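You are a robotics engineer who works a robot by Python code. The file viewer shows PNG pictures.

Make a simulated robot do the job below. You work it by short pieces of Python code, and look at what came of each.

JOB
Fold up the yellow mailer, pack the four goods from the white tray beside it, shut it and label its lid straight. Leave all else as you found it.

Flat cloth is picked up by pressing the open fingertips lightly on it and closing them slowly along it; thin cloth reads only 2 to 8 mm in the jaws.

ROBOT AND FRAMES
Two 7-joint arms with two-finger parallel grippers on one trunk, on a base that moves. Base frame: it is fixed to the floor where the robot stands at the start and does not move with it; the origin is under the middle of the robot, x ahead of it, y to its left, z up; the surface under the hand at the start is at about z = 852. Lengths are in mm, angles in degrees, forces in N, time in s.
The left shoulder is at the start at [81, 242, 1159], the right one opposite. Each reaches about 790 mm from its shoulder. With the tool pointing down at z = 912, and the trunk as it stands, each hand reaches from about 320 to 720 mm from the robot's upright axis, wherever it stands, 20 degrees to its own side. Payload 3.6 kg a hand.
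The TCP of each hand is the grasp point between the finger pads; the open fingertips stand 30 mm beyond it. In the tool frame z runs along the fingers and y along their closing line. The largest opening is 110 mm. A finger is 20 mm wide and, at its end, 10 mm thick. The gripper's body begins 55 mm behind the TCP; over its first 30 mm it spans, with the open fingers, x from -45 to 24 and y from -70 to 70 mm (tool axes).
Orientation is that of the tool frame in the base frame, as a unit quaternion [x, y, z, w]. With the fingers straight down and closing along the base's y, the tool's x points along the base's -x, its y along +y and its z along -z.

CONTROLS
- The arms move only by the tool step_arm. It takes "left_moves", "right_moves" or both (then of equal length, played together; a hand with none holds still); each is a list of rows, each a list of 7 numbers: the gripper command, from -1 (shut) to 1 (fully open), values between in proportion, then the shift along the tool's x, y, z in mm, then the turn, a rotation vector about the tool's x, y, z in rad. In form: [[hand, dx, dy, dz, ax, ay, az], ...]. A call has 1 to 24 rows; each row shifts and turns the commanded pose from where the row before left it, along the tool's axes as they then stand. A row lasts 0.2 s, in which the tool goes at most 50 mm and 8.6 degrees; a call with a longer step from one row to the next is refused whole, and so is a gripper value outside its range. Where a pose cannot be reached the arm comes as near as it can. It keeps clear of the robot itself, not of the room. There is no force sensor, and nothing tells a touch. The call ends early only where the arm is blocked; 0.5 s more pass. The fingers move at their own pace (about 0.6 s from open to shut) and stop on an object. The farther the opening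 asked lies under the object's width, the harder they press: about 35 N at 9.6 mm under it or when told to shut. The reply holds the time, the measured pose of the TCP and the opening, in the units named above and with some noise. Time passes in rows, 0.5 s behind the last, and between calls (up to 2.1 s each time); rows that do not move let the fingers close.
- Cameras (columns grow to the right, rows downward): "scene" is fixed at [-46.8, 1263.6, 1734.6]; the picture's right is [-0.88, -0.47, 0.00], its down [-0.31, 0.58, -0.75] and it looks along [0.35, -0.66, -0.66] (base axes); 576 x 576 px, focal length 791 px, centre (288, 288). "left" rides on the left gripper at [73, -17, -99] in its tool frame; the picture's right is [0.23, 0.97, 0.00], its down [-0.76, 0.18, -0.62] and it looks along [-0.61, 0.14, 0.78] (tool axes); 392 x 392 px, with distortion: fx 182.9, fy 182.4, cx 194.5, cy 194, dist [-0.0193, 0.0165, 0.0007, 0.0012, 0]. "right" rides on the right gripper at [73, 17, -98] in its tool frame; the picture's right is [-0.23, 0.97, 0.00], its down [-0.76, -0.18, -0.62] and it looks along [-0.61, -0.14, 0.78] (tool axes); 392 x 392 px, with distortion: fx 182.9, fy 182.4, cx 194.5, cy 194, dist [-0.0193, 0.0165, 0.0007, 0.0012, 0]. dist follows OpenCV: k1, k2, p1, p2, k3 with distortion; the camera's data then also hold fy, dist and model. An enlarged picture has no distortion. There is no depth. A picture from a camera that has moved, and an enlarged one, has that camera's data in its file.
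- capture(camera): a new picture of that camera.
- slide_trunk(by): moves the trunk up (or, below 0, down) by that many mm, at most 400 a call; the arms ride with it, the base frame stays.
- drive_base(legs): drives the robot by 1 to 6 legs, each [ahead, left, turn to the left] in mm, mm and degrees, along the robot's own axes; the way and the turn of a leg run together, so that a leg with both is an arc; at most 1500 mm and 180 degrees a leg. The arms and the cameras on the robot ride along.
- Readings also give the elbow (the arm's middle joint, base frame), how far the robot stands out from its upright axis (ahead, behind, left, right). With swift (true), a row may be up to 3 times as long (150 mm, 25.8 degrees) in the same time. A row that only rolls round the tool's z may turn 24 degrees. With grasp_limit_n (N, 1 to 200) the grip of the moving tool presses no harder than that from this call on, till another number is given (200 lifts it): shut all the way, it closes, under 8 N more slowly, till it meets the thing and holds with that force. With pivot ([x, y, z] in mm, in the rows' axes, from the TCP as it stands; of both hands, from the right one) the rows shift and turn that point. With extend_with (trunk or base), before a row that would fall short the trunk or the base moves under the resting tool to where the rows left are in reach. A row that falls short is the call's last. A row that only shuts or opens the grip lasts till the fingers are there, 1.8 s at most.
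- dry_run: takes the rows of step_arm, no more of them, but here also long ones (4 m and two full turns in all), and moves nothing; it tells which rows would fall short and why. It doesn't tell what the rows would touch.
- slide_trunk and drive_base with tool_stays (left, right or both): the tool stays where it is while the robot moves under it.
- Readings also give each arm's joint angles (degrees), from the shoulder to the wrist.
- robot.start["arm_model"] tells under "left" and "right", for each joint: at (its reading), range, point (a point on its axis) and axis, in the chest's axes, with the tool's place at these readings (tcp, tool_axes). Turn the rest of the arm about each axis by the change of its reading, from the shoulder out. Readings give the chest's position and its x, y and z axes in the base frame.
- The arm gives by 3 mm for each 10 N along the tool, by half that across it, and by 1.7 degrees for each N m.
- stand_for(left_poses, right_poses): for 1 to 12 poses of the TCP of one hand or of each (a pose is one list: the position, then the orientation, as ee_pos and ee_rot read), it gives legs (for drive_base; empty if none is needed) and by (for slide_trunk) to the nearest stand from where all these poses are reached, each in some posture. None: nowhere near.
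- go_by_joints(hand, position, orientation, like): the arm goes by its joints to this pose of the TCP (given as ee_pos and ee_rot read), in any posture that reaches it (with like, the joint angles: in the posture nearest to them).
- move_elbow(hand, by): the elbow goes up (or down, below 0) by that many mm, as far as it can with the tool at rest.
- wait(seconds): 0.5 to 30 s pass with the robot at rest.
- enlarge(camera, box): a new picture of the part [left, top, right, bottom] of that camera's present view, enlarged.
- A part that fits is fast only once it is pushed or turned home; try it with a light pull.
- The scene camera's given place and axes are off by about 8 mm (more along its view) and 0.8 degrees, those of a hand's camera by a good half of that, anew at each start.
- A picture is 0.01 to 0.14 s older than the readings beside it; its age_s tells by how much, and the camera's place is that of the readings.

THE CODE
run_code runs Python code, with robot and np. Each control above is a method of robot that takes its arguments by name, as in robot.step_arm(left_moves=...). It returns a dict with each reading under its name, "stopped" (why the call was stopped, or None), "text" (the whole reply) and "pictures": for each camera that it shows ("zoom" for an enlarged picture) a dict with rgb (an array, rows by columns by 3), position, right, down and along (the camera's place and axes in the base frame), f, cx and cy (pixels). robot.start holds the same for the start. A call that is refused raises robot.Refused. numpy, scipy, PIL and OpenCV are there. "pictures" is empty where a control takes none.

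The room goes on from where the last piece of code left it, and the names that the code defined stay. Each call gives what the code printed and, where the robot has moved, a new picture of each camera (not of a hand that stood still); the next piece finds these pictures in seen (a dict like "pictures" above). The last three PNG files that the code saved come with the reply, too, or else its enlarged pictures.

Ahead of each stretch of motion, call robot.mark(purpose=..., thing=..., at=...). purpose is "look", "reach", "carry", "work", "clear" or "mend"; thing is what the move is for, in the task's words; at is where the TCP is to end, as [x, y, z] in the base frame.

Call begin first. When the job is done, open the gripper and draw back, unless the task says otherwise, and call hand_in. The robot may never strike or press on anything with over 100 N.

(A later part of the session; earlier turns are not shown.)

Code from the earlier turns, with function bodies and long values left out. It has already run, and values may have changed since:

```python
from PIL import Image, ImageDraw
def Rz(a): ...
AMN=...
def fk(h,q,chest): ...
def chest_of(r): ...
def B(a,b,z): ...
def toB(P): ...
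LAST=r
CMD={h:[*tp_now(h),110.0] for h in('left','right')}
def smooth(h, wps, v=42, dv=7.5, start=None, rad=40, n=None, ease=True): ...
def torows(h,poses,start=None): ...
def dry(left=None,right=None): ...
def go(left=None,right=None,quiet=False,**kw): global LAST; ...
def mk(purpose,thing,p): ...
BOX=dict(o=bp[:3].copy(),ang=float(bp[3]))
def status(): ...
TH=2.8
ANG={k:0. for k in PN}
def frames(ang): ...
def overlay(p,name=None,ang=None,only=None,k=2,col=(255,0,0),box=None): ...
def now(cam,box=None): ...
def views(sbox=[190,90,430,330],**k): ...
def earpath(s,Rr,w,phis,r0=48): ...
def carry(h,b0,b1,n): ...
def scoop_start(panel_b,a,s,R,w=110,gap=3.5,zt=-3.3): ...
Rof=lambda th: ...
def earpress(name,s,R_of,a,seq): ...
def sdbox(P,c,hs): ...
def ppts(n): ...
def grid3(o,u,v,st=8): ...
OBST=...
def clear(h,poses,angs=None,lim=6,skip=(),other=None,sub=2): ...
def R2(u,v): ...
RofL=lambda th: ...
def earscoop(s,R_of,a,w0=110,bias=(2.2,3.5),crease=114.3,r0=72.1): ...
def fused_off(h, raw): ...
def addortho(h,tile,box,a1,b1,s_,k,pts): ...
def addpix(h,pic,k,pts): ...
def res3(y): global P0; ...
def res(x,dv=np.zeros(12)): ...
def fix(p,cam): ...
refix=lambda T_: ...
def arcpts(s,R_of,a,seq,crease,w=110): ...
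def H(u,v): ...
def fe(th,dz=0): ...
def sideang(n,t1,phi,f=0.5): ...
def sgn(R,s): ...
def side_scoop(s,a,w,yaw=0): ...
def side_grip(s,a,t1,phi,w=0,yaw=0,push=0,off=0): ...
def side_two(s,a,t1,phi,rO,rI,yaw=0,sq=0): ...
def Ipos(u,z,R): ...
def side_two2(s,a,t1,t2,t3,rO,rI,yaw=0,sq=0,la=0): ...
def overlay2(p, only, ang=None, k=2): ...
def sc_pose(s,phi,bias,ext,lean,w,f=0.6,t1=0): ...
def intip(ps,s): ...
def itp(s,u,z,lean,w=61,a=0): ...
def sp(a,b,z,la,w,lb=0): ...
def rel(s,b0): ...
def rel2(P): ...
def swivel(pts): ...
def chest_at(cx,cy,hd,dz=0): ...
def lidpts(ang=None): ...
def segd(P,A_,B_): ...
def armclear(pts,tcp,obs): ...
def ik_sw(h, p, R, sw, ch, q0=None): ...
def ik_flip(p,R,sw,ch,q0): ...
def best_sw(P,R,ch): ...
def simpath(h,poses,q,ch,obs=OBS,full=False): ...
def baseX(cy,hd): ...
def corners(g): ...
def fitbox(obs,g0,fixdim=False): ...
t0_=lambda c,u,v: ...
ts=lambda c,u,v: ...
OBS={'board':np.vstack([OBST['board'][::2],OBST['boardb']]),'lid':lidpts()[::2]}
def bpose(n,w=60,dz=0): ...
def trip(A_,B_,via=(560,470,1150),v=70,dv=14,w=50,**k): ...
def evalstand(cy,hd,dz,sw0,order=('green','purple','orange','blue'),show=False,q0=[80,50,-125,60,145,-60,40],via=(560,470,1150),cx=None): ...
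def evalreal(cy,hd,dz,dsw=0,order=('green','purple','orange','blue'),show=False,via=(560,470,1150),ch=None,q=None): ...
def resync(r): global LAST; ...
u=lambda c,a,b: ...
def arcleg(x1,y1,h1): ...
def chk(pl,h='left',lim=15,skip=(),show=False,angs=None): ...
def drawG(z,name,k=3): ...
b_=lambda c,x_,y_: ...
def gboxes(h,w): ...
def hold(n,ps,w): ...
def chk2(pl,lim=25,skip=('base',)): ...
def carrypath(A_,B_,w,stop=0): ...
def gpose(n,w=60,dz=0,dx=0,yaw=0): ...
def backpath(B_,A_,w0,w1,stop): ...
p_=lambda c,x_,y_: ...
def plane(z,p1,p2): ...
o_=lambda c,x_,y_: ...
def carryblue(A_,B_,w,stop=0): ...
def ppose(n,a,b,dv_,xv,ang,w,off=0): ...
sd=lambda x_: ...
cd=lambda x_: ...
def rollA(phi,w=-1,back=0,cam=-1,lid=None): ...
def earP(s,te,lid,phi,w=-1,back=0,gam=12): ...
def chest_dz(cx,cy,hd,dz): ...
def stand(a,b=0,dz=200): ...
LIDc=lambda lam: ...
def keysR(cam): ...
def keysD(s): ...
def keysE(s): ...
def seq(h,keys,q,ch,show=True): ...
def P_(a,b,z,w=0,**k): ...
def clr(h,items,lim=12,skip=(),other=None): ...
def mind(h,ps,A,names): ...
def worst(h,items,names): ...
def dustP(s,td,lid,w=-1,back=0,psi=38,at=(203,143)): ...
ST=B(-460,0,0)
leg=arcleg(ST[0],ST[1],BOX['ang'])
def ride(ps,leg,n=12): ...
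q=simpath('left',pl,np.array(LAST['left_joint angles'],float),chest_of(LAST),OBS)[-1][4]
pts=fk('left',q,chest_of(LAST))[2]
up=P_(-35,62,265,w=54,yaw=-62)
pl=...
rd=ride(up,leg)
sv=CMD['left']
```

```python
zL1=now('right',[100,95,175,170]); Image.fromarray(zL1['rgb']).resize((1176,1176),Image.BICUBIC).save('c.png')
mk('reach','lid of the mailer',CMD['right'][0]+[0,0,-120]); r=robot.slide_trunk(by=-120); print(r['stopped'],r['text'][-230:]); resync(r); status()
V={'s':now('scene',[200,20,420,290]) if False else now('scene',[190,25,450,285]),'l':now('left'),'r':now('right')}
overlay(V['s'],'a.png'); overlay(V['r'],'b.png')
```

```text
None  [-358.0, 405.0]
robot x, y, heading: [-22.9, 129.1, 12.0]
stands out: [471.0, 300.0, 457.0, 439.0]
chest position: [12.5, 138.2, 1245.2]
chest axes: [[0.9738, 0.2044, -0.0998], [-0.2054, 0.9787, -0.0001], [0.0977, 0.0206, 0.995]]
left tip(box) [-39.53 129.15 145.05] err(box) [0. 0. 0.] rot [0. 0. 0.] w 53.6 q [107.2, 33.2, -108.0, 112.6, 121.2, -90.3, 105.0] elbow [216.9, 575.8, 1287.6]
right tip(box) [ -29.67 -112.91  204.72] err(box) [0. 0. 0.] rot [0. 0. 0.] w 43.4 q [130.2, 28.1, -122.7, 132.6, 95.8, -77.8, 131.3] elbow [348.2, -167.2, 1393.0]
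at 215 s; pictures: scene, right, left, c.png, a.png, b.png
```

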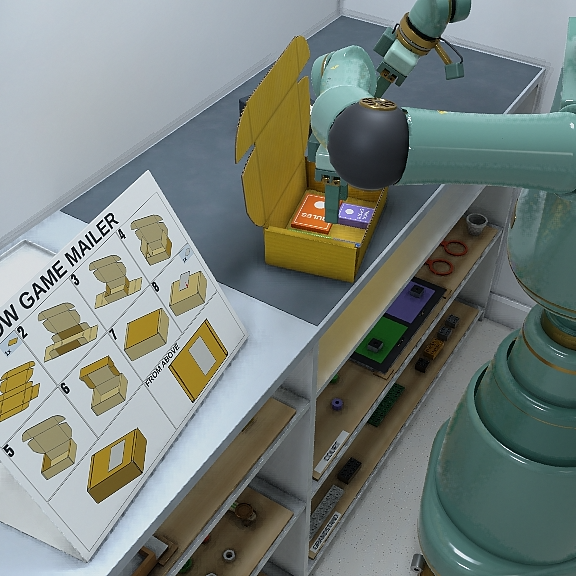

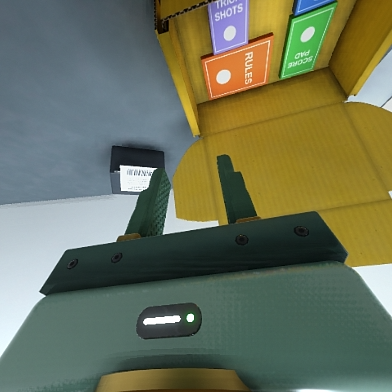

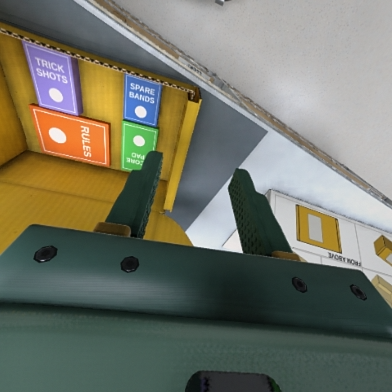

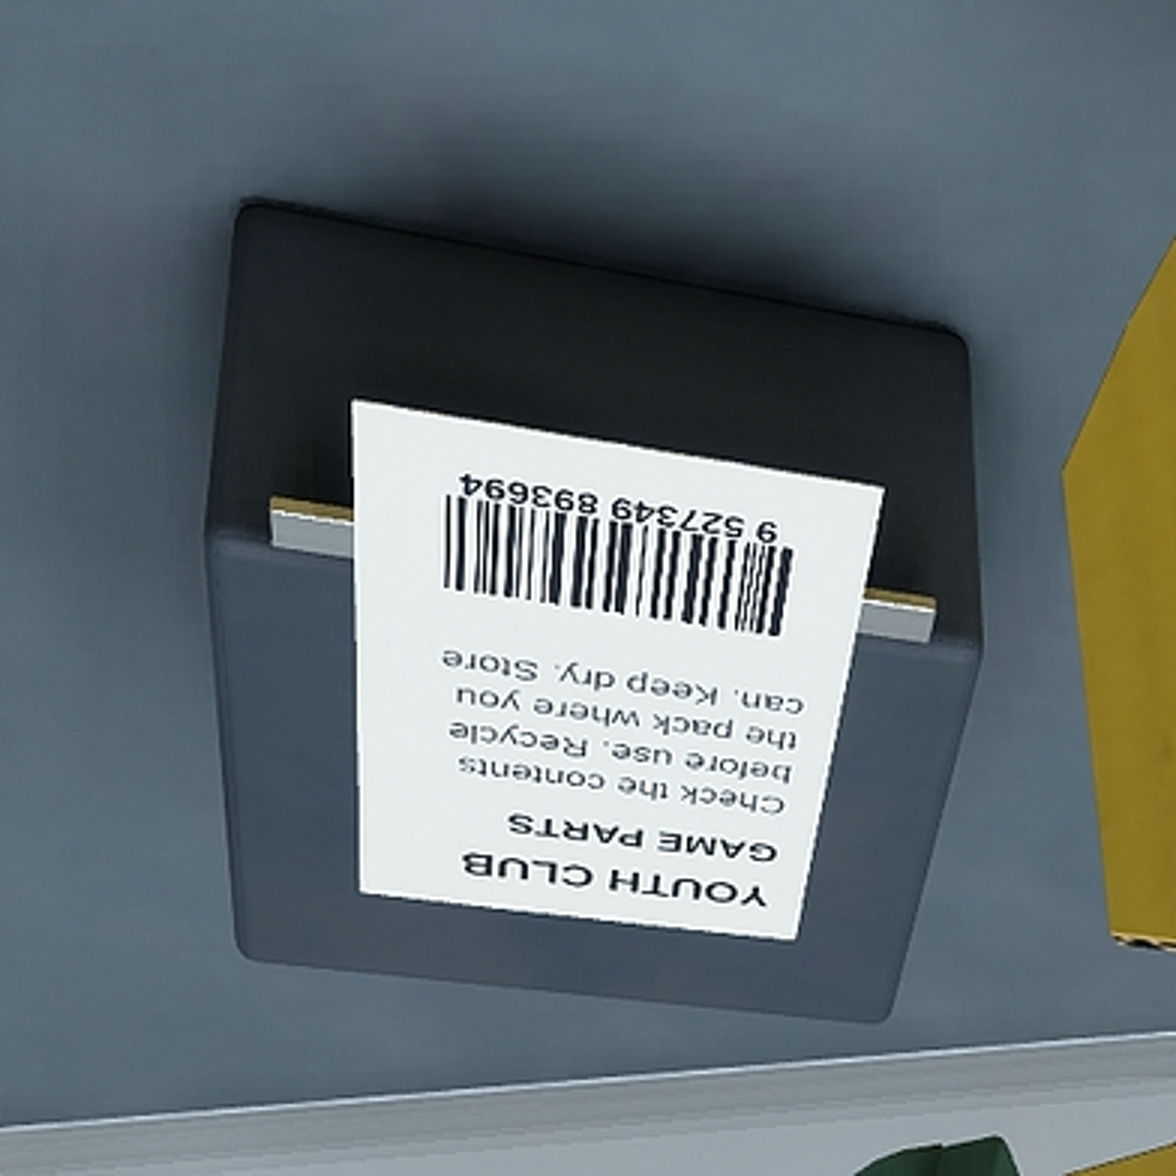

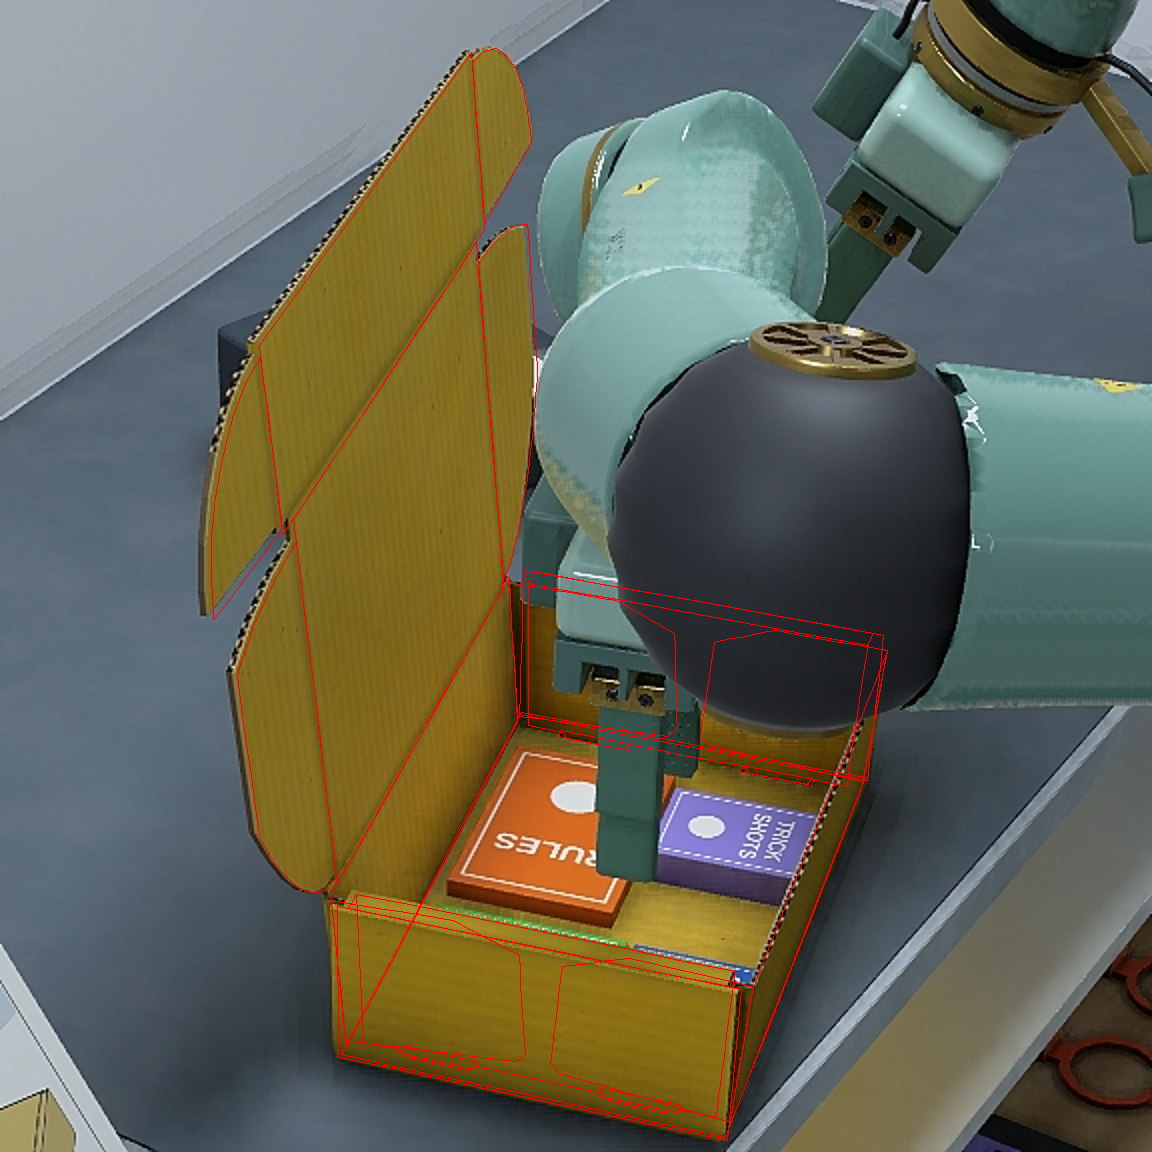

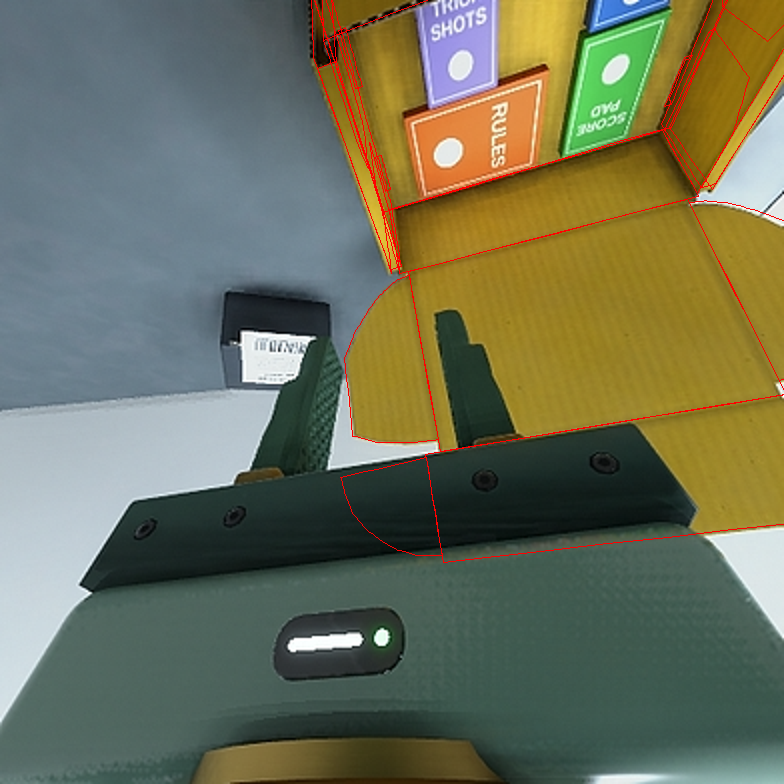

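```python
def rollA(phi,w=-1,back=0,cam=-1,lid=None,up=0): return ppose('flap',361+up,-103-back,(0,1),(cam,0),dict(flap=phi,**({} if lid is None else {'lid':lid})),w)
def keysD(s): return [('D pre',dustP(s,0,8,back=50)),('D0',dustP(s,0,8))]+[('D%d'%t if t==92 else '',dustP(s,t,8)) for t in(23,46,69,92)]+[('Dtilt',dustP(s,92,31))]
def keysR(cam):
    return [('A pre',rollA(0,back=60,up=25,cam=cam)),('A0',rollA(0,cam=cam))]+[('A%d'%p if p in(162,) else '',rollA(p,cam=cam,lid=l)) for p,l in ((27,0),(54,3),(80,7),(108,11),(135,15),(160,19),(162,19),(135,15),(108,12),(80,9))]+[('Aout',rollA(80,back=70,up=15,cam=cam,lid=9))]+keysD(-1)
ch=chest_of(LAST); qR=np.array(LAST['right_joint angles'],float)
for cam,via in((-1,[('via',P_(20,-175,290,yaw=55,lb=-30,la=-5))]),(-1,[]),(1,[('via',P_(10,-185,290,yaw=-45,lb=-40,la=-10))]),(1,[])):
    print(cam,len(via)); seq('right',via+keysR(cam),qR,ch)
seq('left',[('via',P_(10,215,150,yaw=-70,lb=35))]+keysD(1),np.array(LAST['left_joint angles'],float),ch)
```

```text
-1 1
r via e 0.1 [ 121.   56. -105.  105.  144.  -78.   12.] elbow [-211. -481.  464.] wrist [   2. -285.  480.] board 443 min|j6| 65 dq 16
r A pre e 0.1 [ 56.  35. -27.  69. 162. -98. -37.] elbow [-176. -406.  240.] wrist [ 105. -383.  307.] board 525 min|j6| 65 dq 17
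r A0 e 0.0 [ 53.  30. -28.  73. 154. -89. -40.] elbow [-174. -380.  218.] wrist [ 102. -323.  282.] board 471 min|j6| 89 dq 4
r A162 e 29.2 [  35.  -10.   29.   86.  147. -162. -170.] elbow [-226. -200.  129.] wrist [  29. -325.  185.] board 472 min|j6| 89 dq 12
r Aout e 5.8 [  28.   14.   15.   94.  151. -129.  -98.] elbow [-258. -321.  119.] wrist [  -2. -393.  233.] board 480 min|j6| 126 dq 7
r D pre e 0.0 [  44.   30.  -14.   83.  126. -118.  -28.] elbow [-202. -387.  192.] wrist [  68. -356.  291.] board 525 min|j6| 115 dq 6
r D0 e 0.0 [  42.   24.  -15.   82.  118. -114.  -30.] elbow [-203. -358.  173.] wrist [  70. -316.  260.] board 485 min|j6| 113 dq 3
r D92 e 0.0 [  6. -12. -22. 126.  -1. -90.  39.] elbow [-369. -165.   86.] wrist [-138. -100.  248.] board 386 min|j6| 90 dq 11
r Dtilt e 0.1 [ -6.   2. -30. 121. -37. -51.  58.] elbow [-434. -238.   77.] wrist [-190. -100.  148.] board 389 min|j6| 50 dq 15
-1 0
r A pre e 0.2 [ 56.  35. -26.  69. 162. -98. -37.] elbow [-176. -406.  240.] wrist [ 105. -383.  307.] board 442 min|j6| 13 dq 48
r A0 e 0.0 [ 53.  30. -28.  73. 154. -90. -40.] elbow [-174. -380.  218.] wrist [ 102. -323.  282.] board 471 min|j6| 89 dq 4
r A162 e 29.2 [  35.  -10.   29.   86.  147. -162. -170.] elbow [-226. -200.  129.] wrist [  29. -325.  185.] board 472 min|j6| 89 dq 12
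r Aout e 5.8 [  28.   14.   15.   94.  151. -129.  -98.] elbow [-258. -321.  119.] wrist [  -2. -393.  233.] board 480 min|j6| 126 dq 7
r D pre e 0.0 [  44.   30.  -14.   83.  126. -118.  -28.] elbow [-202. -387.  192.] wrist [  68. -356.  291.] board 525 min|j6| 115 dq 6
r D0 e 0.0 [  42.   24.  -15.   82.  118. -114.  -30.] elbow [-203. -358.  173.] wrist [  70. -316.  260.] board 485 min|j6| 113 dq 3
r D92 e 0.0 [  6. -12. -22. 126.  -1. -90.  39.] elbow [-369. -165.   86.] wrist [-138. -100.  248.] board 386 min|j6| 90 dq 11
r Dtilt e 0.1 [ -6.   2. -30. 121. -37. -51.  58.] elbow [-434. -238.   77.] wrist [-190. -100.  148.] board 389 min|j6| 50 dq 15
1 1
r via e 0.0 [ 124.   64. -113.  111.  144.  -64.   99.] elbow [-249. -509.  455.] wrist [ -25. -326.  455.] board 441 min|j6| 63 dq 6
r A pre e 0.1 [ 56.  35. -27.  69. 162. -98. 143.] elbow [-176. -406.  240.] wrist [ 105. -383.  307.] board 532 min|j6| 64 dq 17
r A0 e 0.0 [ 53.  30. -28.  73. 154. -89. 140.] elbow [-174. -381.  218.] wrist [ 102. -323.  282.] board 471 min|j6| 89 dq 4
r A162 e 0.0 [  31.    0.   16.   80.  136. -133.  -22.] elbow [-237. -248.  119.] wrist [  39. -323.  165.] board 472 min|j6| 89 dq 7
r Aout e 0.0 [  25.   28.    2.   94.  152. -108.   64.] elbow [-276. -386.  139.] wrist [  -2. -393.  233.] board 480 min|j6| 102 dq 7
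r D pre e 0.0 [  44.   10.   10.   83.  129. -156.   -6.] elbow [-186. -299.  165.] wrist [  68. -356.  291.] board 525 min|j6| 112 dq 5
r D0 e 0.0 [  42.    0.   15.   82.  118. -158.  -11.] elbow [-190. -247.  154.] wrist [  70. -316.  260.] board 485 min|j6| 156 dq 6
r D92 e 0.1 [  3. -21. -17. 126.  -5. -84.  28.] elbow [-386. -121.   99.] wrist [-138. -100.  248.] board 386 min|j6| 83 dq 12
r Dtilt e 0.2 [-10.  -8. -23. 121. -36. -40.  43.] elbow [-458. -189.   85.] wrist [-190. -100.  148.] board 389 min|j6| 40 dq 15
1 0
r A pre e 0.1 [ 56.  35. -26.  69. 162. -98. 143.] elbow [-176. -405.  240.] wrist [ 105. -383.  307.] board 432 min|j6| 68 dq 15
r A0 e 0.0 [ 53.  29. -28.  73. 153. -90. 140.] elbow [-174. -379.  217.] wrist [ 102. -323.  282.] board 471 min|j6| 89 dq 4
r A162 e 0.0 [  32.   -0.   17.   80.  136. -134.  -22.] elbow [-236. -247.  120.] wrist [  39. -323.  165.] board 472 min|j6| 89 dq 7
r Aout e 0.0 [  25.   28.    2.   94.  152. -108.   64.] elbow [-275. -385.  138.] wrist [  -2. -393.  233.] board 480 min|j6| 102 dq 7
r D pre e 0.0 [  44.   10.   10.   83.  129. -157.   -5.] elbow [-185. -297.  165.] wrist [  68. -356.  291.] board 525 min|j6| 112 dq 5
r D0 e 0.0 [  42.   -0.   16.   82.  118. -159.  -10.] elbow [-189. -245.  154.] wrist [  70. -316.  260.] board 485 min|j6| 157 dq 6
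r D92 e 0.1 [  3. -21. -17. 126.  -5. -84.  28.] elbow [-386. -121.   99.] wrist [-138. -100.  248.] board 386 min|j6| 83 dq 12
r Dtilt e 0.2 [-10.  -8. -23. 121. -36. -40.  43.] elbow [-458. -189.   85.] wrist [-190. -100.  148.] board 389 min|j6| 40 dq 15
l via e 0.0 [ 82.  60. -83. 100. 134. -78. -16.] elbow [-231.  500.  350.] wrist [ 10. 341. 330.] board 110 min|j6| 74 dq 13
l D pre e 0.0 [ 73.  50. -72.  81. 146. -77. -55.] elbow [-199.  465.  309.] wrist [ 68. 356. 291.] board 46 min|j6| 74 dq 9
l D0 e 0.0 [ 70.  45. -73.  80. 140. -70. -55.] elbow [-187.  446.  292.] wrist [ 70. 316. 260.] board 36 min|j6| 70 dq 2
l D92 e 0.2 [  45.   28.  -66.  124.   33. -114.  107.] elbow [-214.  370.  175.] wrist [-138.  100.  248.] board 51 min|j6| 30 dq 27
l Dtilt e 0.1 [  41.   32.  -83.  120.   -8. -103.  120.] elbow [-243.  385.  161.] wrist [-190.  100.  148.] board 224 min|j6| 102 dq 13
at 215 s; pictures: none, as the robot has not moved
```

```python
def rollA(phi,w=-1,back=0,cam=1,lid=None,up=0,psi=0): return ppose('flap',361+up+back*sd(psi)-0.15*psi,-103-back*cd(psi),(-sd(psi),cd(psi)),(cam*cd(psi),cam*sd(psi)),dict(flap=phi,**({} if lid is None else {'lid':lid})),w)
def keysA(cam,psi):
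    return [('A pre',rollA(0,back=60,up=25-psi*.7,cam=cam,psi=psi)),('A0',rollA(0,cam=cam,psi=psi))]+[('A%d'%p if p in(162,) else '',rollA(p,cam=cam,lid=l,psi=psi)) for p,l in ((27,0),(54,3),(80,7),(108,11),(135,15),(160,19),(162,19),(135,15),(108,12),(80,9))]+[('Aout',rollA(80,back=70,up=15,cam=cam,lid=9,psi=psi))]
for psi in(12,22):
    print(psi); q1=seq('right',keysA(1,psi)+keysD(-1),qR,ch)
    print(worst('right',[(rollA(p,w=2.8,cam=1,lid=l,psi=psi),dict(flap=p,lid=l)) for p,l in((0,-1),(120,13),(162,19))],['dustR','lid','label','bench','outerR','disp']),toB(rollA(162,lid=19,psi=psi)[0]+rollA(162,lid=19,psi=psi)[1]@[83,19,-110]))
for sw in(95,105,115,125):
    ps=dustP(1,0,8,back=50); q,c,pts=ik_sw('left',ps[0],ps[1],sw,ch,[62,33,-42,77,129,-105,-23]); print(sw,q.round(0),c); q2=seq('left',keysD(1)[1:],q,ch)
```

```text
12
r A pre e 0.2 [ 67.  41. -42.  70. 162. -96. 144.] elbow [-168. -428.  287.] wrist [ 109. -377.  355.] board 432 min|j6| 69 dq 13
r A0 e 0.0 [ 63.  36. -43.  74. 154. -86. 141.] elbow [-162. -407.  264.] wrist [ 106. -318.  326.] board 470 min|j6| 86 dq 4
r A162 e 0.1 [  29.    8.    5.   73.  146. -115.  -40.] elbow [-251. -283.  115.] wrist [  37. -318.  121.] board 472 min|j6| 70 dq 9
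r Aout e 0.0 [ 14.  38.  -1. 109. 143. -79.  52.] elbow [-332. -434.  150.] wrist [ -60. -387.  238.] board 477 min|j6| 73 dq 9
r D pre e 0.0 [  43.   23.   -6.   83.  125. -128.  -22.] elbow [-198. -360.  178.] wrist [  68. -356.  291.] board 525 min|j6| 84 dq 6
r D0 e 0.0 [  41.   17.   -6.   82.  116. -125.  -26.] elbow [-201. -326.  160.] wrist [  70. -316.  260.] board 485 min|j6| 125 dq 4
r D92 e 0.0 [  3. -21. -17. 126.  -5. -84.  28.] elbow [-386. -121.   99.] wrist [-138. -100.  248.] board 386 min|j6| 83 dq 13
r Dtilt e 0.2 [-10.  -8. -23. 121. -36. -40.  43.] elbow [-458. -189.   85.] wrist [-190. -100.  148.] board 389 min|j6| 40 dq 15
{'dustR': (-1, 'shank-'), 'lid': (2, 'tip-'), 'label': (31, 'flange'), 'bench': (112, 'cam'), 'outerR': (70, 'body'), 'disp': (45, 'flange')} [  13.84 -222.68   57.3 ]
22
r A pre e 0.0 [ 77.  44. -55.  70. 162. -95. 146.] elbow [-160. -435.  327.] wrist [ 113. -363.  393.] board 431 min|j6| 70 dq 12
r A0 e 0.0 [ 73.  40. -56.  75. 154. -85. 144.] elbow [-152. -418.  306.] wrist [ 110. -307.  361.] board 466 min|j6| 85 dq 4
r A162 e 0.1 [  28.   10.   -2.   67.  158. -110.  -51.] elbow [-253. -294.  115.] wrist [  35. -307.   86.] board 468 min|j6| 45 dq 11
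r Aout e 0.0 [  5.  51.  -5. 120. 138. -50.  41.] elbow [-369. -483.  191.] wrist [-107. -372.  243.] board 471 min|j6| 44 dq 11
r D pre e 0.0 [  45.   33.  -18.   83.  127. -113.  -30.] elbow [-203. -399.  200.] wrist [  68. -356.  291.] board 525 min|j6| 57 dq 6
r D0 e 0.0 [  43.   27.  -19.   82.  119. -109.  -32.] elbow [-203. -371.  180.] wrist [  70. -316.  260.] board 485 min|j6| 109 dq 3
r D92 e 0.0 [  8.  -7. -25. 126.   1. -93.  46.] elbow [-358. -189.   82.] wrist [-138. -100.  248.] board 386 min|j6| 84 dq 11
r Dtilt e 0.2 [ -2.   7. -34. 121. -36. -57.  66.] elbow [-418. -264.   76.] wrist [-190. -100.  148.] board 389 min|j6| 56 dq 15
{'dustR': (0, 'shank-'), 'lid': (2, 'tip-'), 'label': (28, 'flange'), 'bench': (99, 'cam'), 'outerR': (54, 'cam'), 'disp': (45, 'flange')} [  12.77 -201.71   39.73]
95 [ 77.  50. -78.  81. 149. -74. -58.] 8.640482160229155e-28
l D0 e 0.0 [ 74.  46. -80.  80. 144. -67. -59.] elbow [-183.  448.  306.] wrist [ 70. 316. 260.] board 36 min|j6| 67 dq 3
l D92 e 0.2 [  50.   30.  -71.  124.   36. -114.  112.] elbow [-201.  377.  192.] wrist [-138.  100.  248.] board 51 min|j6| 24 dq 32
l Dtilt e 0.0 [  45.   32.  -87.  120.   -4. -106.  124.] elbow [-229.  386.  172.] wrist [-190.  100.  148.] board 224 min|j6| 106 dq 13
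105 [ 68.  48. -64.  81. 142. -80. -51.] 4.019957937218529e-21
l D0 e 0.0 [ 65.  44. -65.  80. 136. -75. -52.] elbow [-190.  442.  276.] wrist [ 70. 316. 260.] board 36 min|j6| 74 dq 2
l D92 e 0.2 [  39.   26.  -60.  124.   30. -113.  100.] elbow [-232.  357.  153.] wrist [-138.  100.  248.] board 51 min|j6| 37 dq 23
l Dtilt e 0.1 [ 35.  31. -77. 120. -12. -98. 114.] elbow [-262.  381.  146.] wrist [-190.  100.  148.] board 224 min|j6| 98 dq 14
115 [ 60.  45. -50.  81. 137. -88. -45.] 1.1729200374948479e-27
l D0 e 0.0 [ 58.  40. -52.  80. 130. -83. -46.] elbow [-196.  429.  247.] wrist [ 70. 316. 260.] board 36 min|j6| 82 dq 3
l D92 e 0.2 [  29.   19.  -48.  124.   22. -110.   86.] elbow [-269.  323.  117.] wrist [-138.  100.  248.] board 51 min|j6| 47 dq 18
l Dtilt e 0.1 [ 24.  28. -65. 120. -20. -89. 102.] elbow [-302.  365.  119.] wrist [-190.  100.  148.] board 224 min|j6| 88 dq 14
125 [ 54.  41. -38.  81. 132. -97. -40.] 3.984189403441995e-28
l D0 e 0.0 [ 52.  36. -40.  80. 125. -92. -41.] elbow [-200.  412.  221.] wrist [ 70. 316. 260.] board 36 min|j6| 91 dq 3
l D92 e 0.1 [  20.   10.  -39.  124.   14. -105.   72.] elbow [-304.  280.   94.] wrist [-138.  100.  248.] board 51 min|j6| 60 dq 14
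l Dtilt e 0.1 [ 14.  22. -54. 120. -26. -78.  90.] elbow [-344.  340.   97.] wrist [-190.  100.  148.] board 224 min|j6| 78 dq 14
at 215 s; pictures: none, as the robot has not moved
```

```python
def chkh(h,pl,lim=15,skip=('base',),angs=None,other=None):
    o=simpath(h,pl,np.array(LAST[h+'_joint angles'],float),chest_of(LAST),OBS); Qs=np.array([a[4] for a in o]); rg=AMN[h]['rg']
    print(h,'rows',len(pl),'ik err %.1f'%max(a[0] for a in o),'board',int(min(a[6]['board'] for a in o)),'margins',np.minimum(Qs-rg[:,0],rg[:,1]-Qs).min(0).round(0),'min|j6|',np.abs(Qs[:,5]).min().round(),'end q',o[-1][4].round(0),'elbow',toB(o[-1][5]).round(0))
    clear(h,pl,angs,lim=lim,skip=skip,other=other or [CMD['right' if h=='left' else 'left']])
PSI=10; pre=rollA(0,w=26,back=58,up=20,psi=PSI)
pr=smooth('right',[P_(5,-165,285,w=26,yaw=-35,lb=-35,la=-12),pre],v=42,dv=8.3,rad=30)
dw=dustP(1,0,8,w=24,back=50); Lw=(dw[0]+Rz(BOX['ang'])@[-45,38,0],dw[1],24)
pl=smooth('left',[P_(-25,190,150,w=24,yaw=-55,lb=20),Lw],n=len(pr),rad=30)
chkh('right',pr,lim=25); chkh('left',pl,lim=25)
print(max(np.degrees(np.linalg.norm(r_[4:])) for r_ in torows('left',pl)),max(np.degrees(np.linalg.norm(r_[4:])) for r_ in torows('right',pr)))
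print(worst('left',[(Lw,dict(flap=p,lid=l)) for p,l in((0,-1),(60,4),(90,8),(120,13),(162,19))],['cherryL','dustL','board']))
dry(pl,pr)
```

```text
right rows 18 ik err 0.2 board 437 margins [40. 55. 25. 12.  2. 68. 28.] min|j6| 62.0 end q [ 65.  40. -39.  70. 162. -96. 144.] elbow [-168. -425.  280.]
right close: {('cherryR', 'tip+'): (15.1, 14), ('cherryR', 'tip-'): (22.4, 17)}
left rows 18 ik err 0.2 board 89 margins [64. 58. 40. 28. 16. 74. 72.] min|j6| 71.0 end q [ 70.  60. -72.  91. 148. -75. -57.] elbow [-244.  502.  319.]
left close: {}
6.546492665811328 8.225411283013495
{'cherryL': (42, 'tip+'), 'dustL': (41, 'tip+'), 'board': (53, 'body')}
dry 18 every row is in reach
at 215 s; pictures: scene
```

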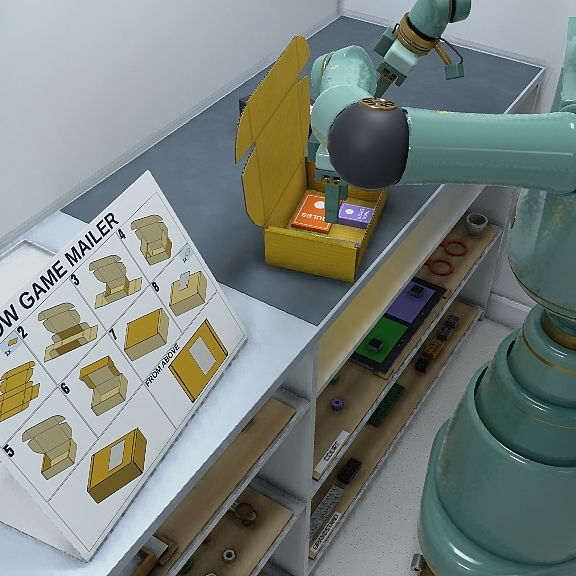

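```python
mk('reach','front flap of the lid',pre[0]); go(left=pl,right=pr)
V=views([190,15,450,275])
```

```text
left tip(box) [ 32.07 221.26 155.84] err(box) [ 0.49  0.89 -0.1 ] rot [-0.09  0.21  0.09] w 23.9 q [70.1, 60.6, -71.9, 90.8, 148.0, -74.7, -57.0] elbow [88.3, 665.5, 1173.9]
right tip(box) [ 105.38 -160.06  309.72] err(box) [ 0.53  0.05 -1.08] rot [0.12 0.12 0.04] w 25.7 q [66.0, 41.2, -41.8, 70.0, 163.5, -94.6, 142.7] elbow [343.8, -236.4, 1138.1]
at 219 s; pictures: scene, right, left, a.png, b.png, c.png
```

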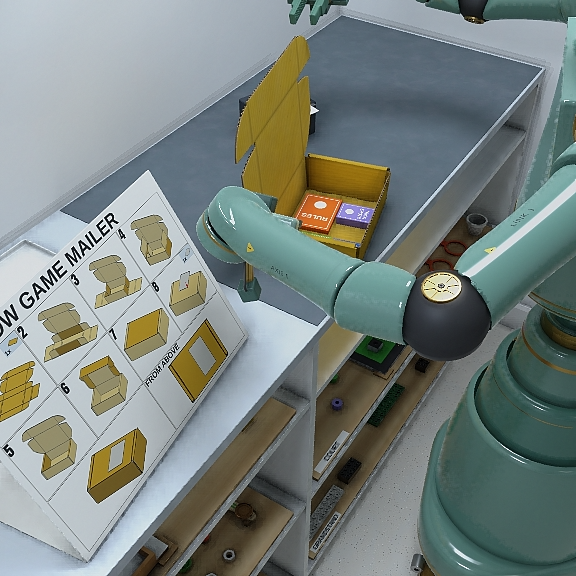

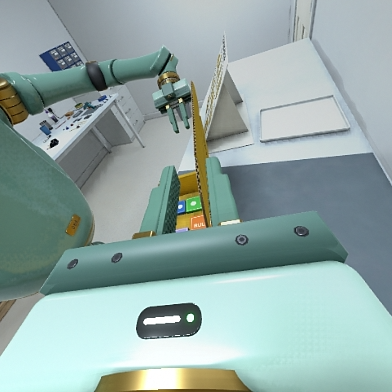

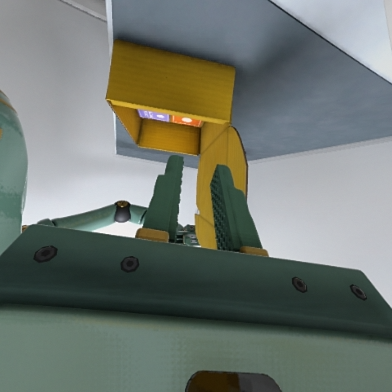

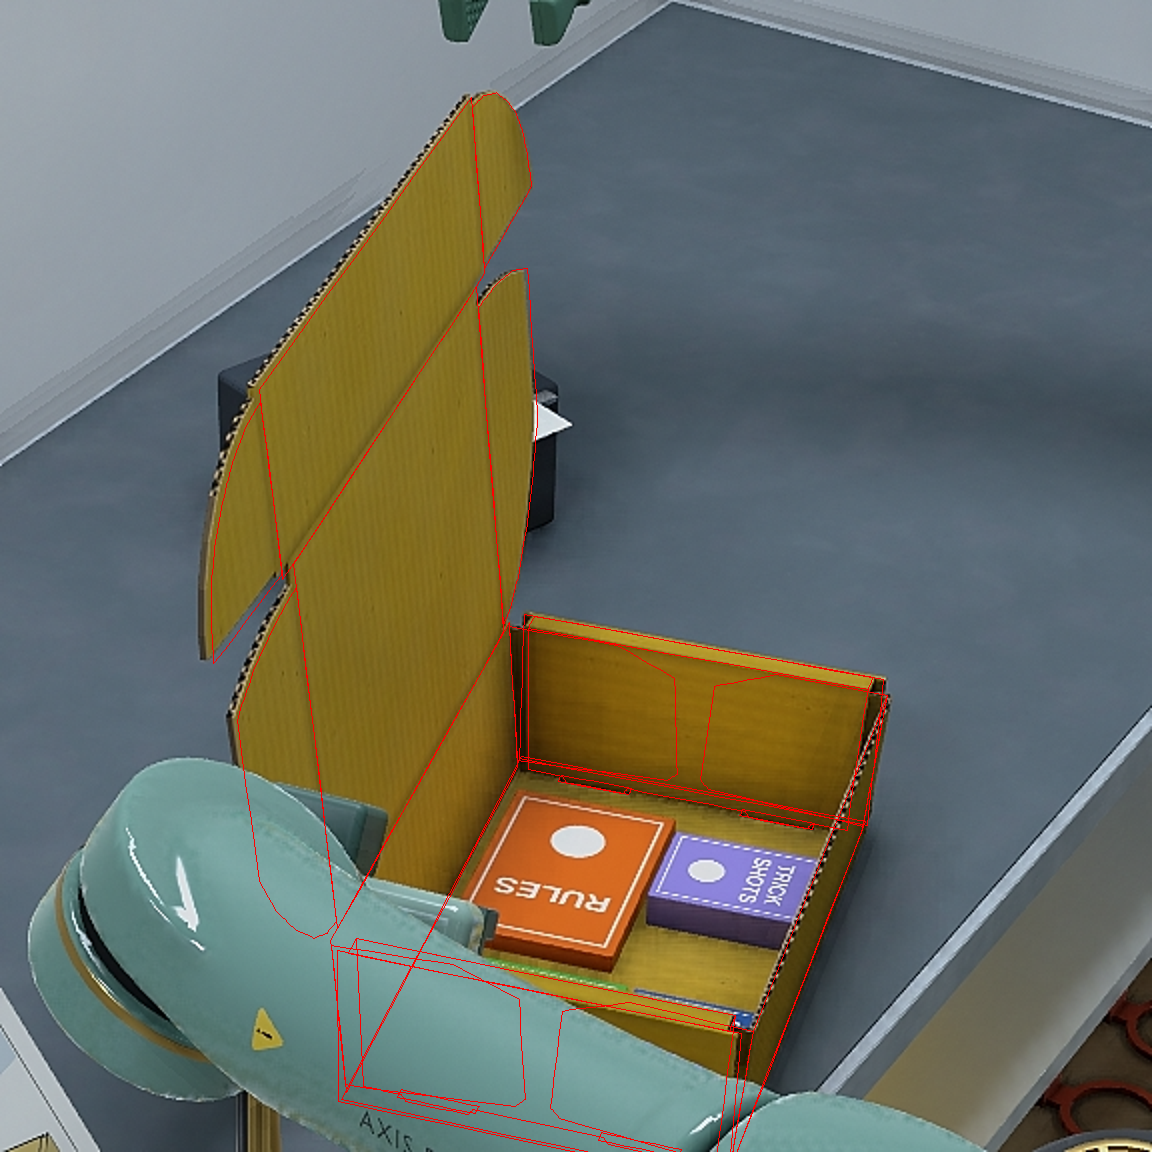

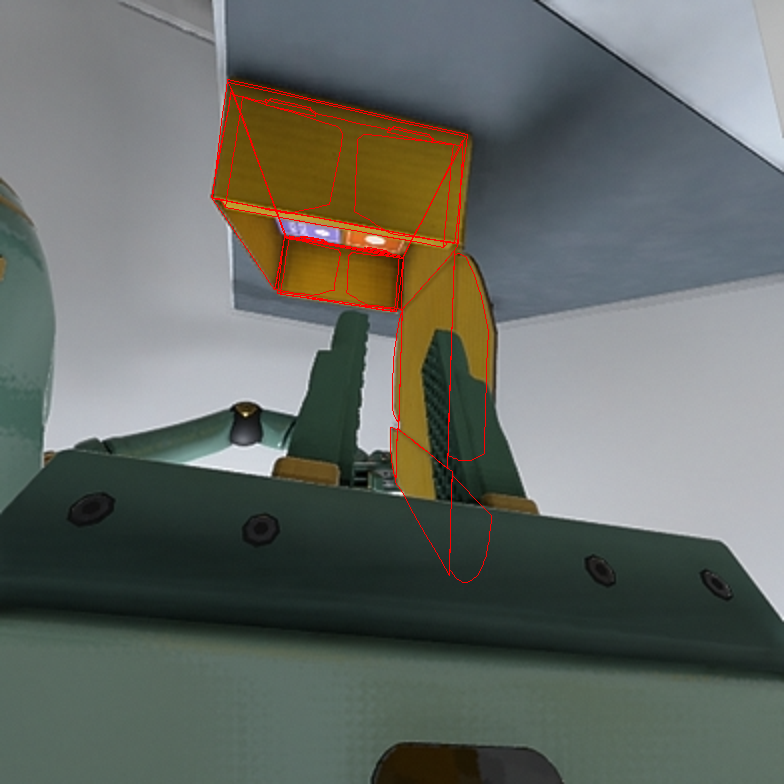

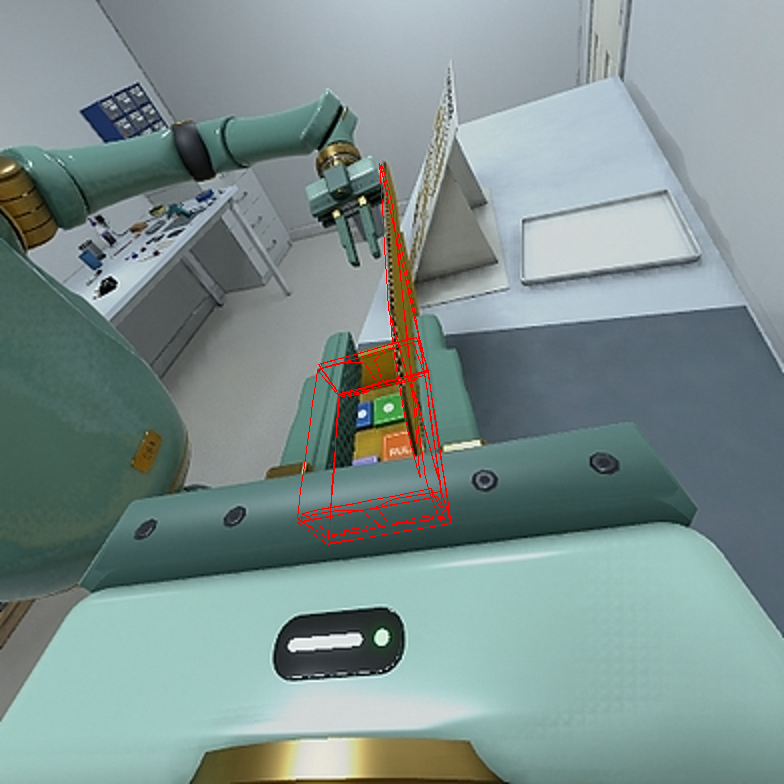

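```python
A0p=rollA(0,w=26,psi=PSI)
ap=smooth('right',[A0p],v=24)+[(A0p[0],A0p[1],0)]*2
phs=np.r_[4,np.linspace(11.3,156,21),160,162]; lids=-1+20*np.minimum(phs/150,1)
roll=[]
for p,l in zip(phs,lids):
    ps=rollA(p,w=0,lid=l,psi=PSI); roll.append((ps[0]+[0,0,-1.2*min(p/40,1)],ps[1],0))
chkh('right',ap,lim=8,skip=('flap','cherryR')); sv=CMD['right']
o=simpath('right',ap+roll,np.array(LAST['right_joint angles'],float),chest_of(LAST),OBS); print(max(a[0] for a in o),o[-1][4].round(0),toB(o[-1][5]))
print(max(np.degrees(np.linalg.norm(r_[4:])) for r_ in torows('right',ap+roll)))
if dry(None,ap+roll):
    mk('reach','front flap of the lid',A0p[0]); go(right=ap)
    V=views([190,15,450,275])
```

```text
right rows 7 ik err 0.2 board 471 margins [105.  60. 104.  69.   2.  71.  30.] min|j6| 85.0 end q [ 62.  37. -43.  74. 156. -85. 139.] elbow [-164. -408.  261.]
right close: {}
0.17615635471125873 [  29.    8.    5.   75.  145. -115.  -39.] [-250.21 -286.74  114.62]
8.273333333333332
dry 31 every row is in reach
left tip(box) [ 32.77 221.11 155.3 ] err(box) [ 1.16  0.75 -0.66] rot [-0.14  0.26  0.22] w 23.9 q [70.2, 60.6, -71.9, 90.8, 148.0, -74.8, -56.8] elbow [88.3, 665.5, 1173.9]
right tip(box) [ 103.01 -102.18  279.6 ] err(box) [ 1.08  0.81 -1.22] rot [0.03 0.04 0.14] w 2.3 q [60.9, 35.3, -39.7, 74.4, 153.5, -87.0, 141.4] elbow [343.7, -207.7, 1107.4]
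at 222 s; pictures: scene, right, a.png, b.png, c.png
```

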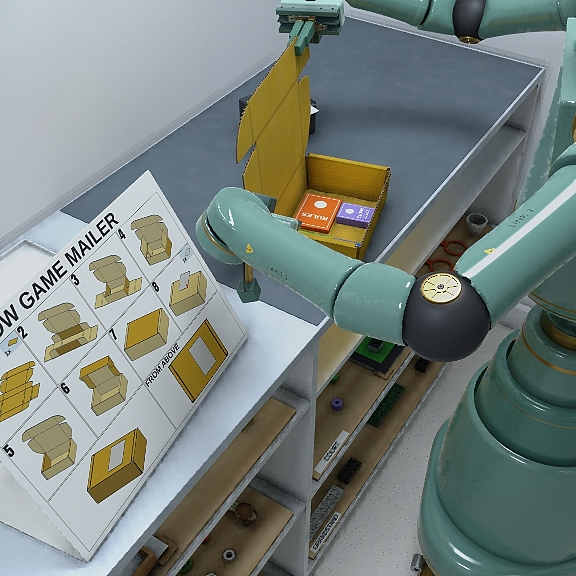

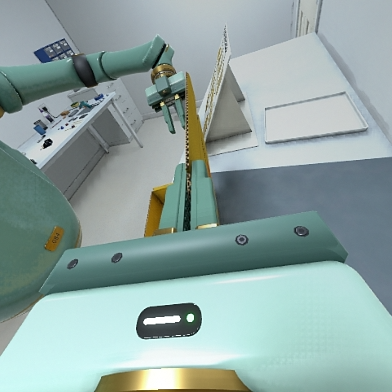

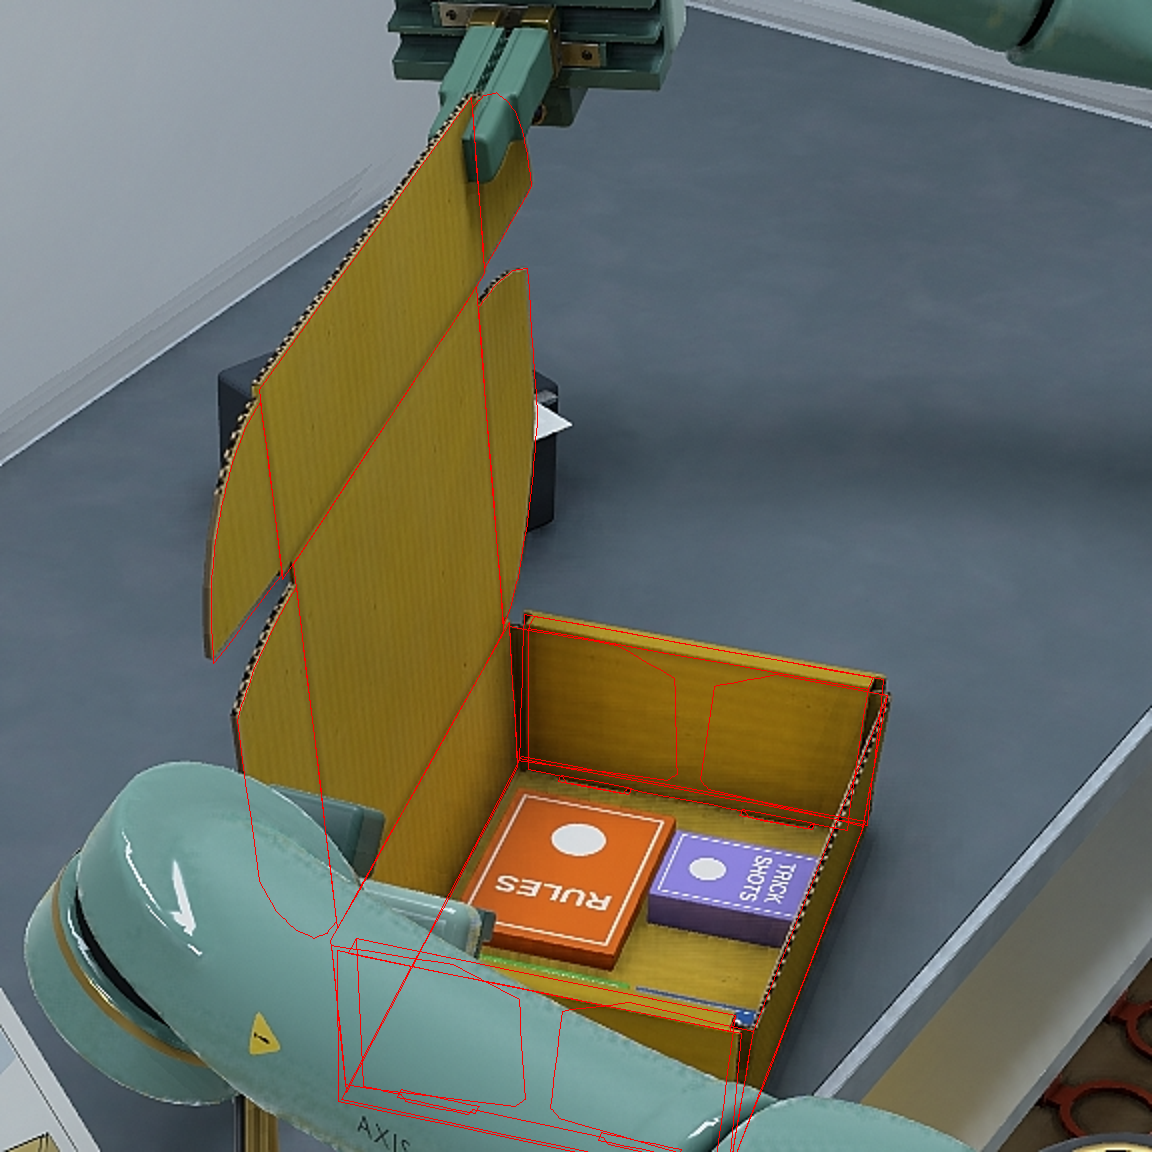

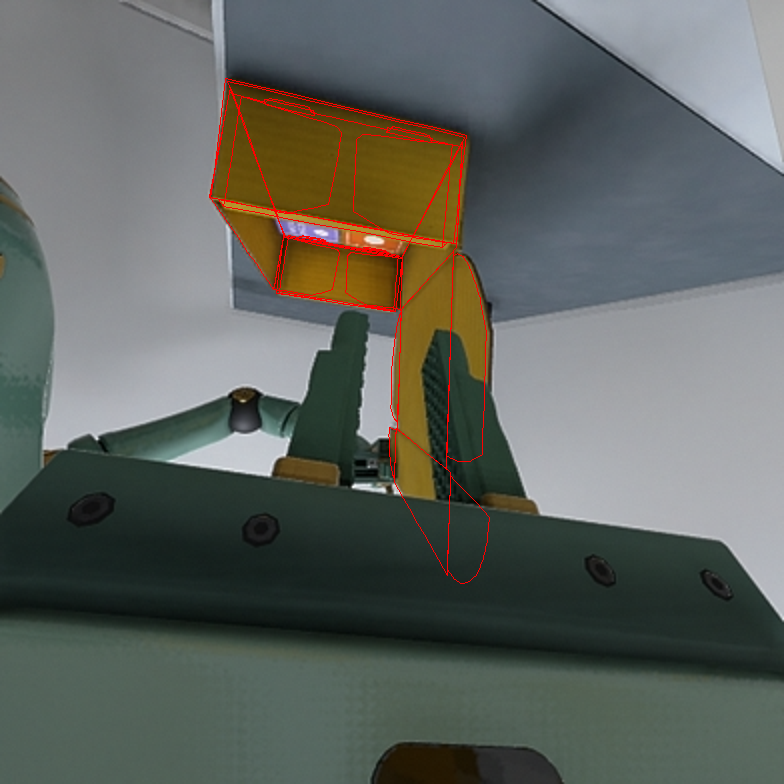

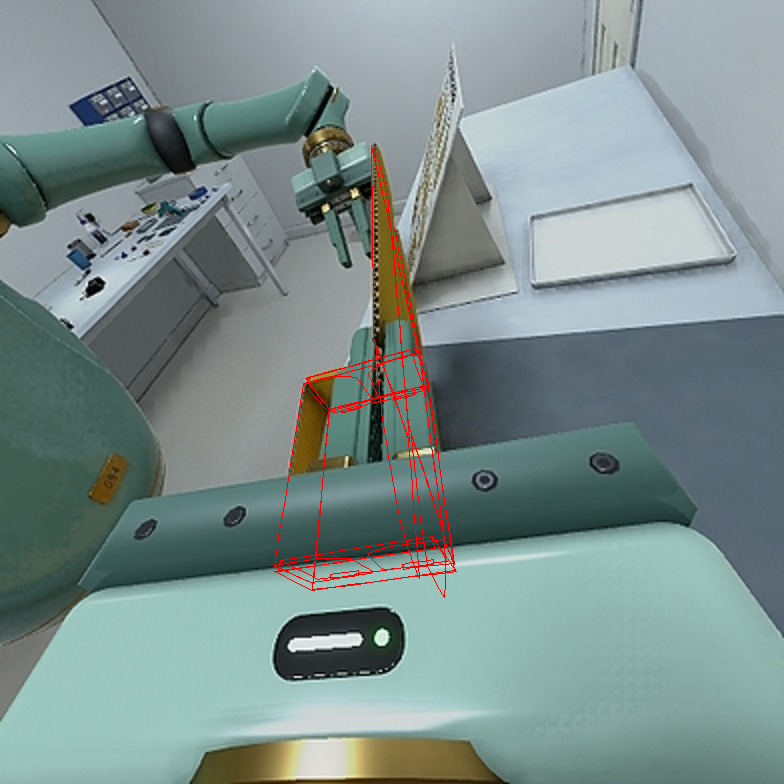

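```python
roll=[]
for p,l in zip(phs,lids):
    k=min(p/30,1); ps=rollA(p,w=0,lid=l,psi=PSI,up=-1.2*k); roll.append((ps[0]+[0,0,0.2*k],ps[1],0))
mk('work','front flap of the lid',roll[-1][0]); go(right=roll); ANG.update(flap=162,lid=19)
V=views([190,15,450,275])
```

```text
left tip(box) [ 32.7  221.19 155.59] err(box) [ 1.09  0.83 -0.36] rot [-0.14  0.25  0.22] w 23.9 q [70.2, 60.6, -71.9, 90.7, 148.0, -74.8, -56.9] elbow [88.3, 665.5, 1173.9]
right tip(box) [  39.84 -102.15  167.63] err(box) [0.3  0.86 0.26] rot [0.08 0.52 0.19] w 2.3 q [28.7, 6.3, 7.4, 75.4, 143.8, -117.9, -36.0] elbow [232.8, -101.0, 969.9]
at 227 s; pictures: scene, right, a.png, b.png, c.png
```

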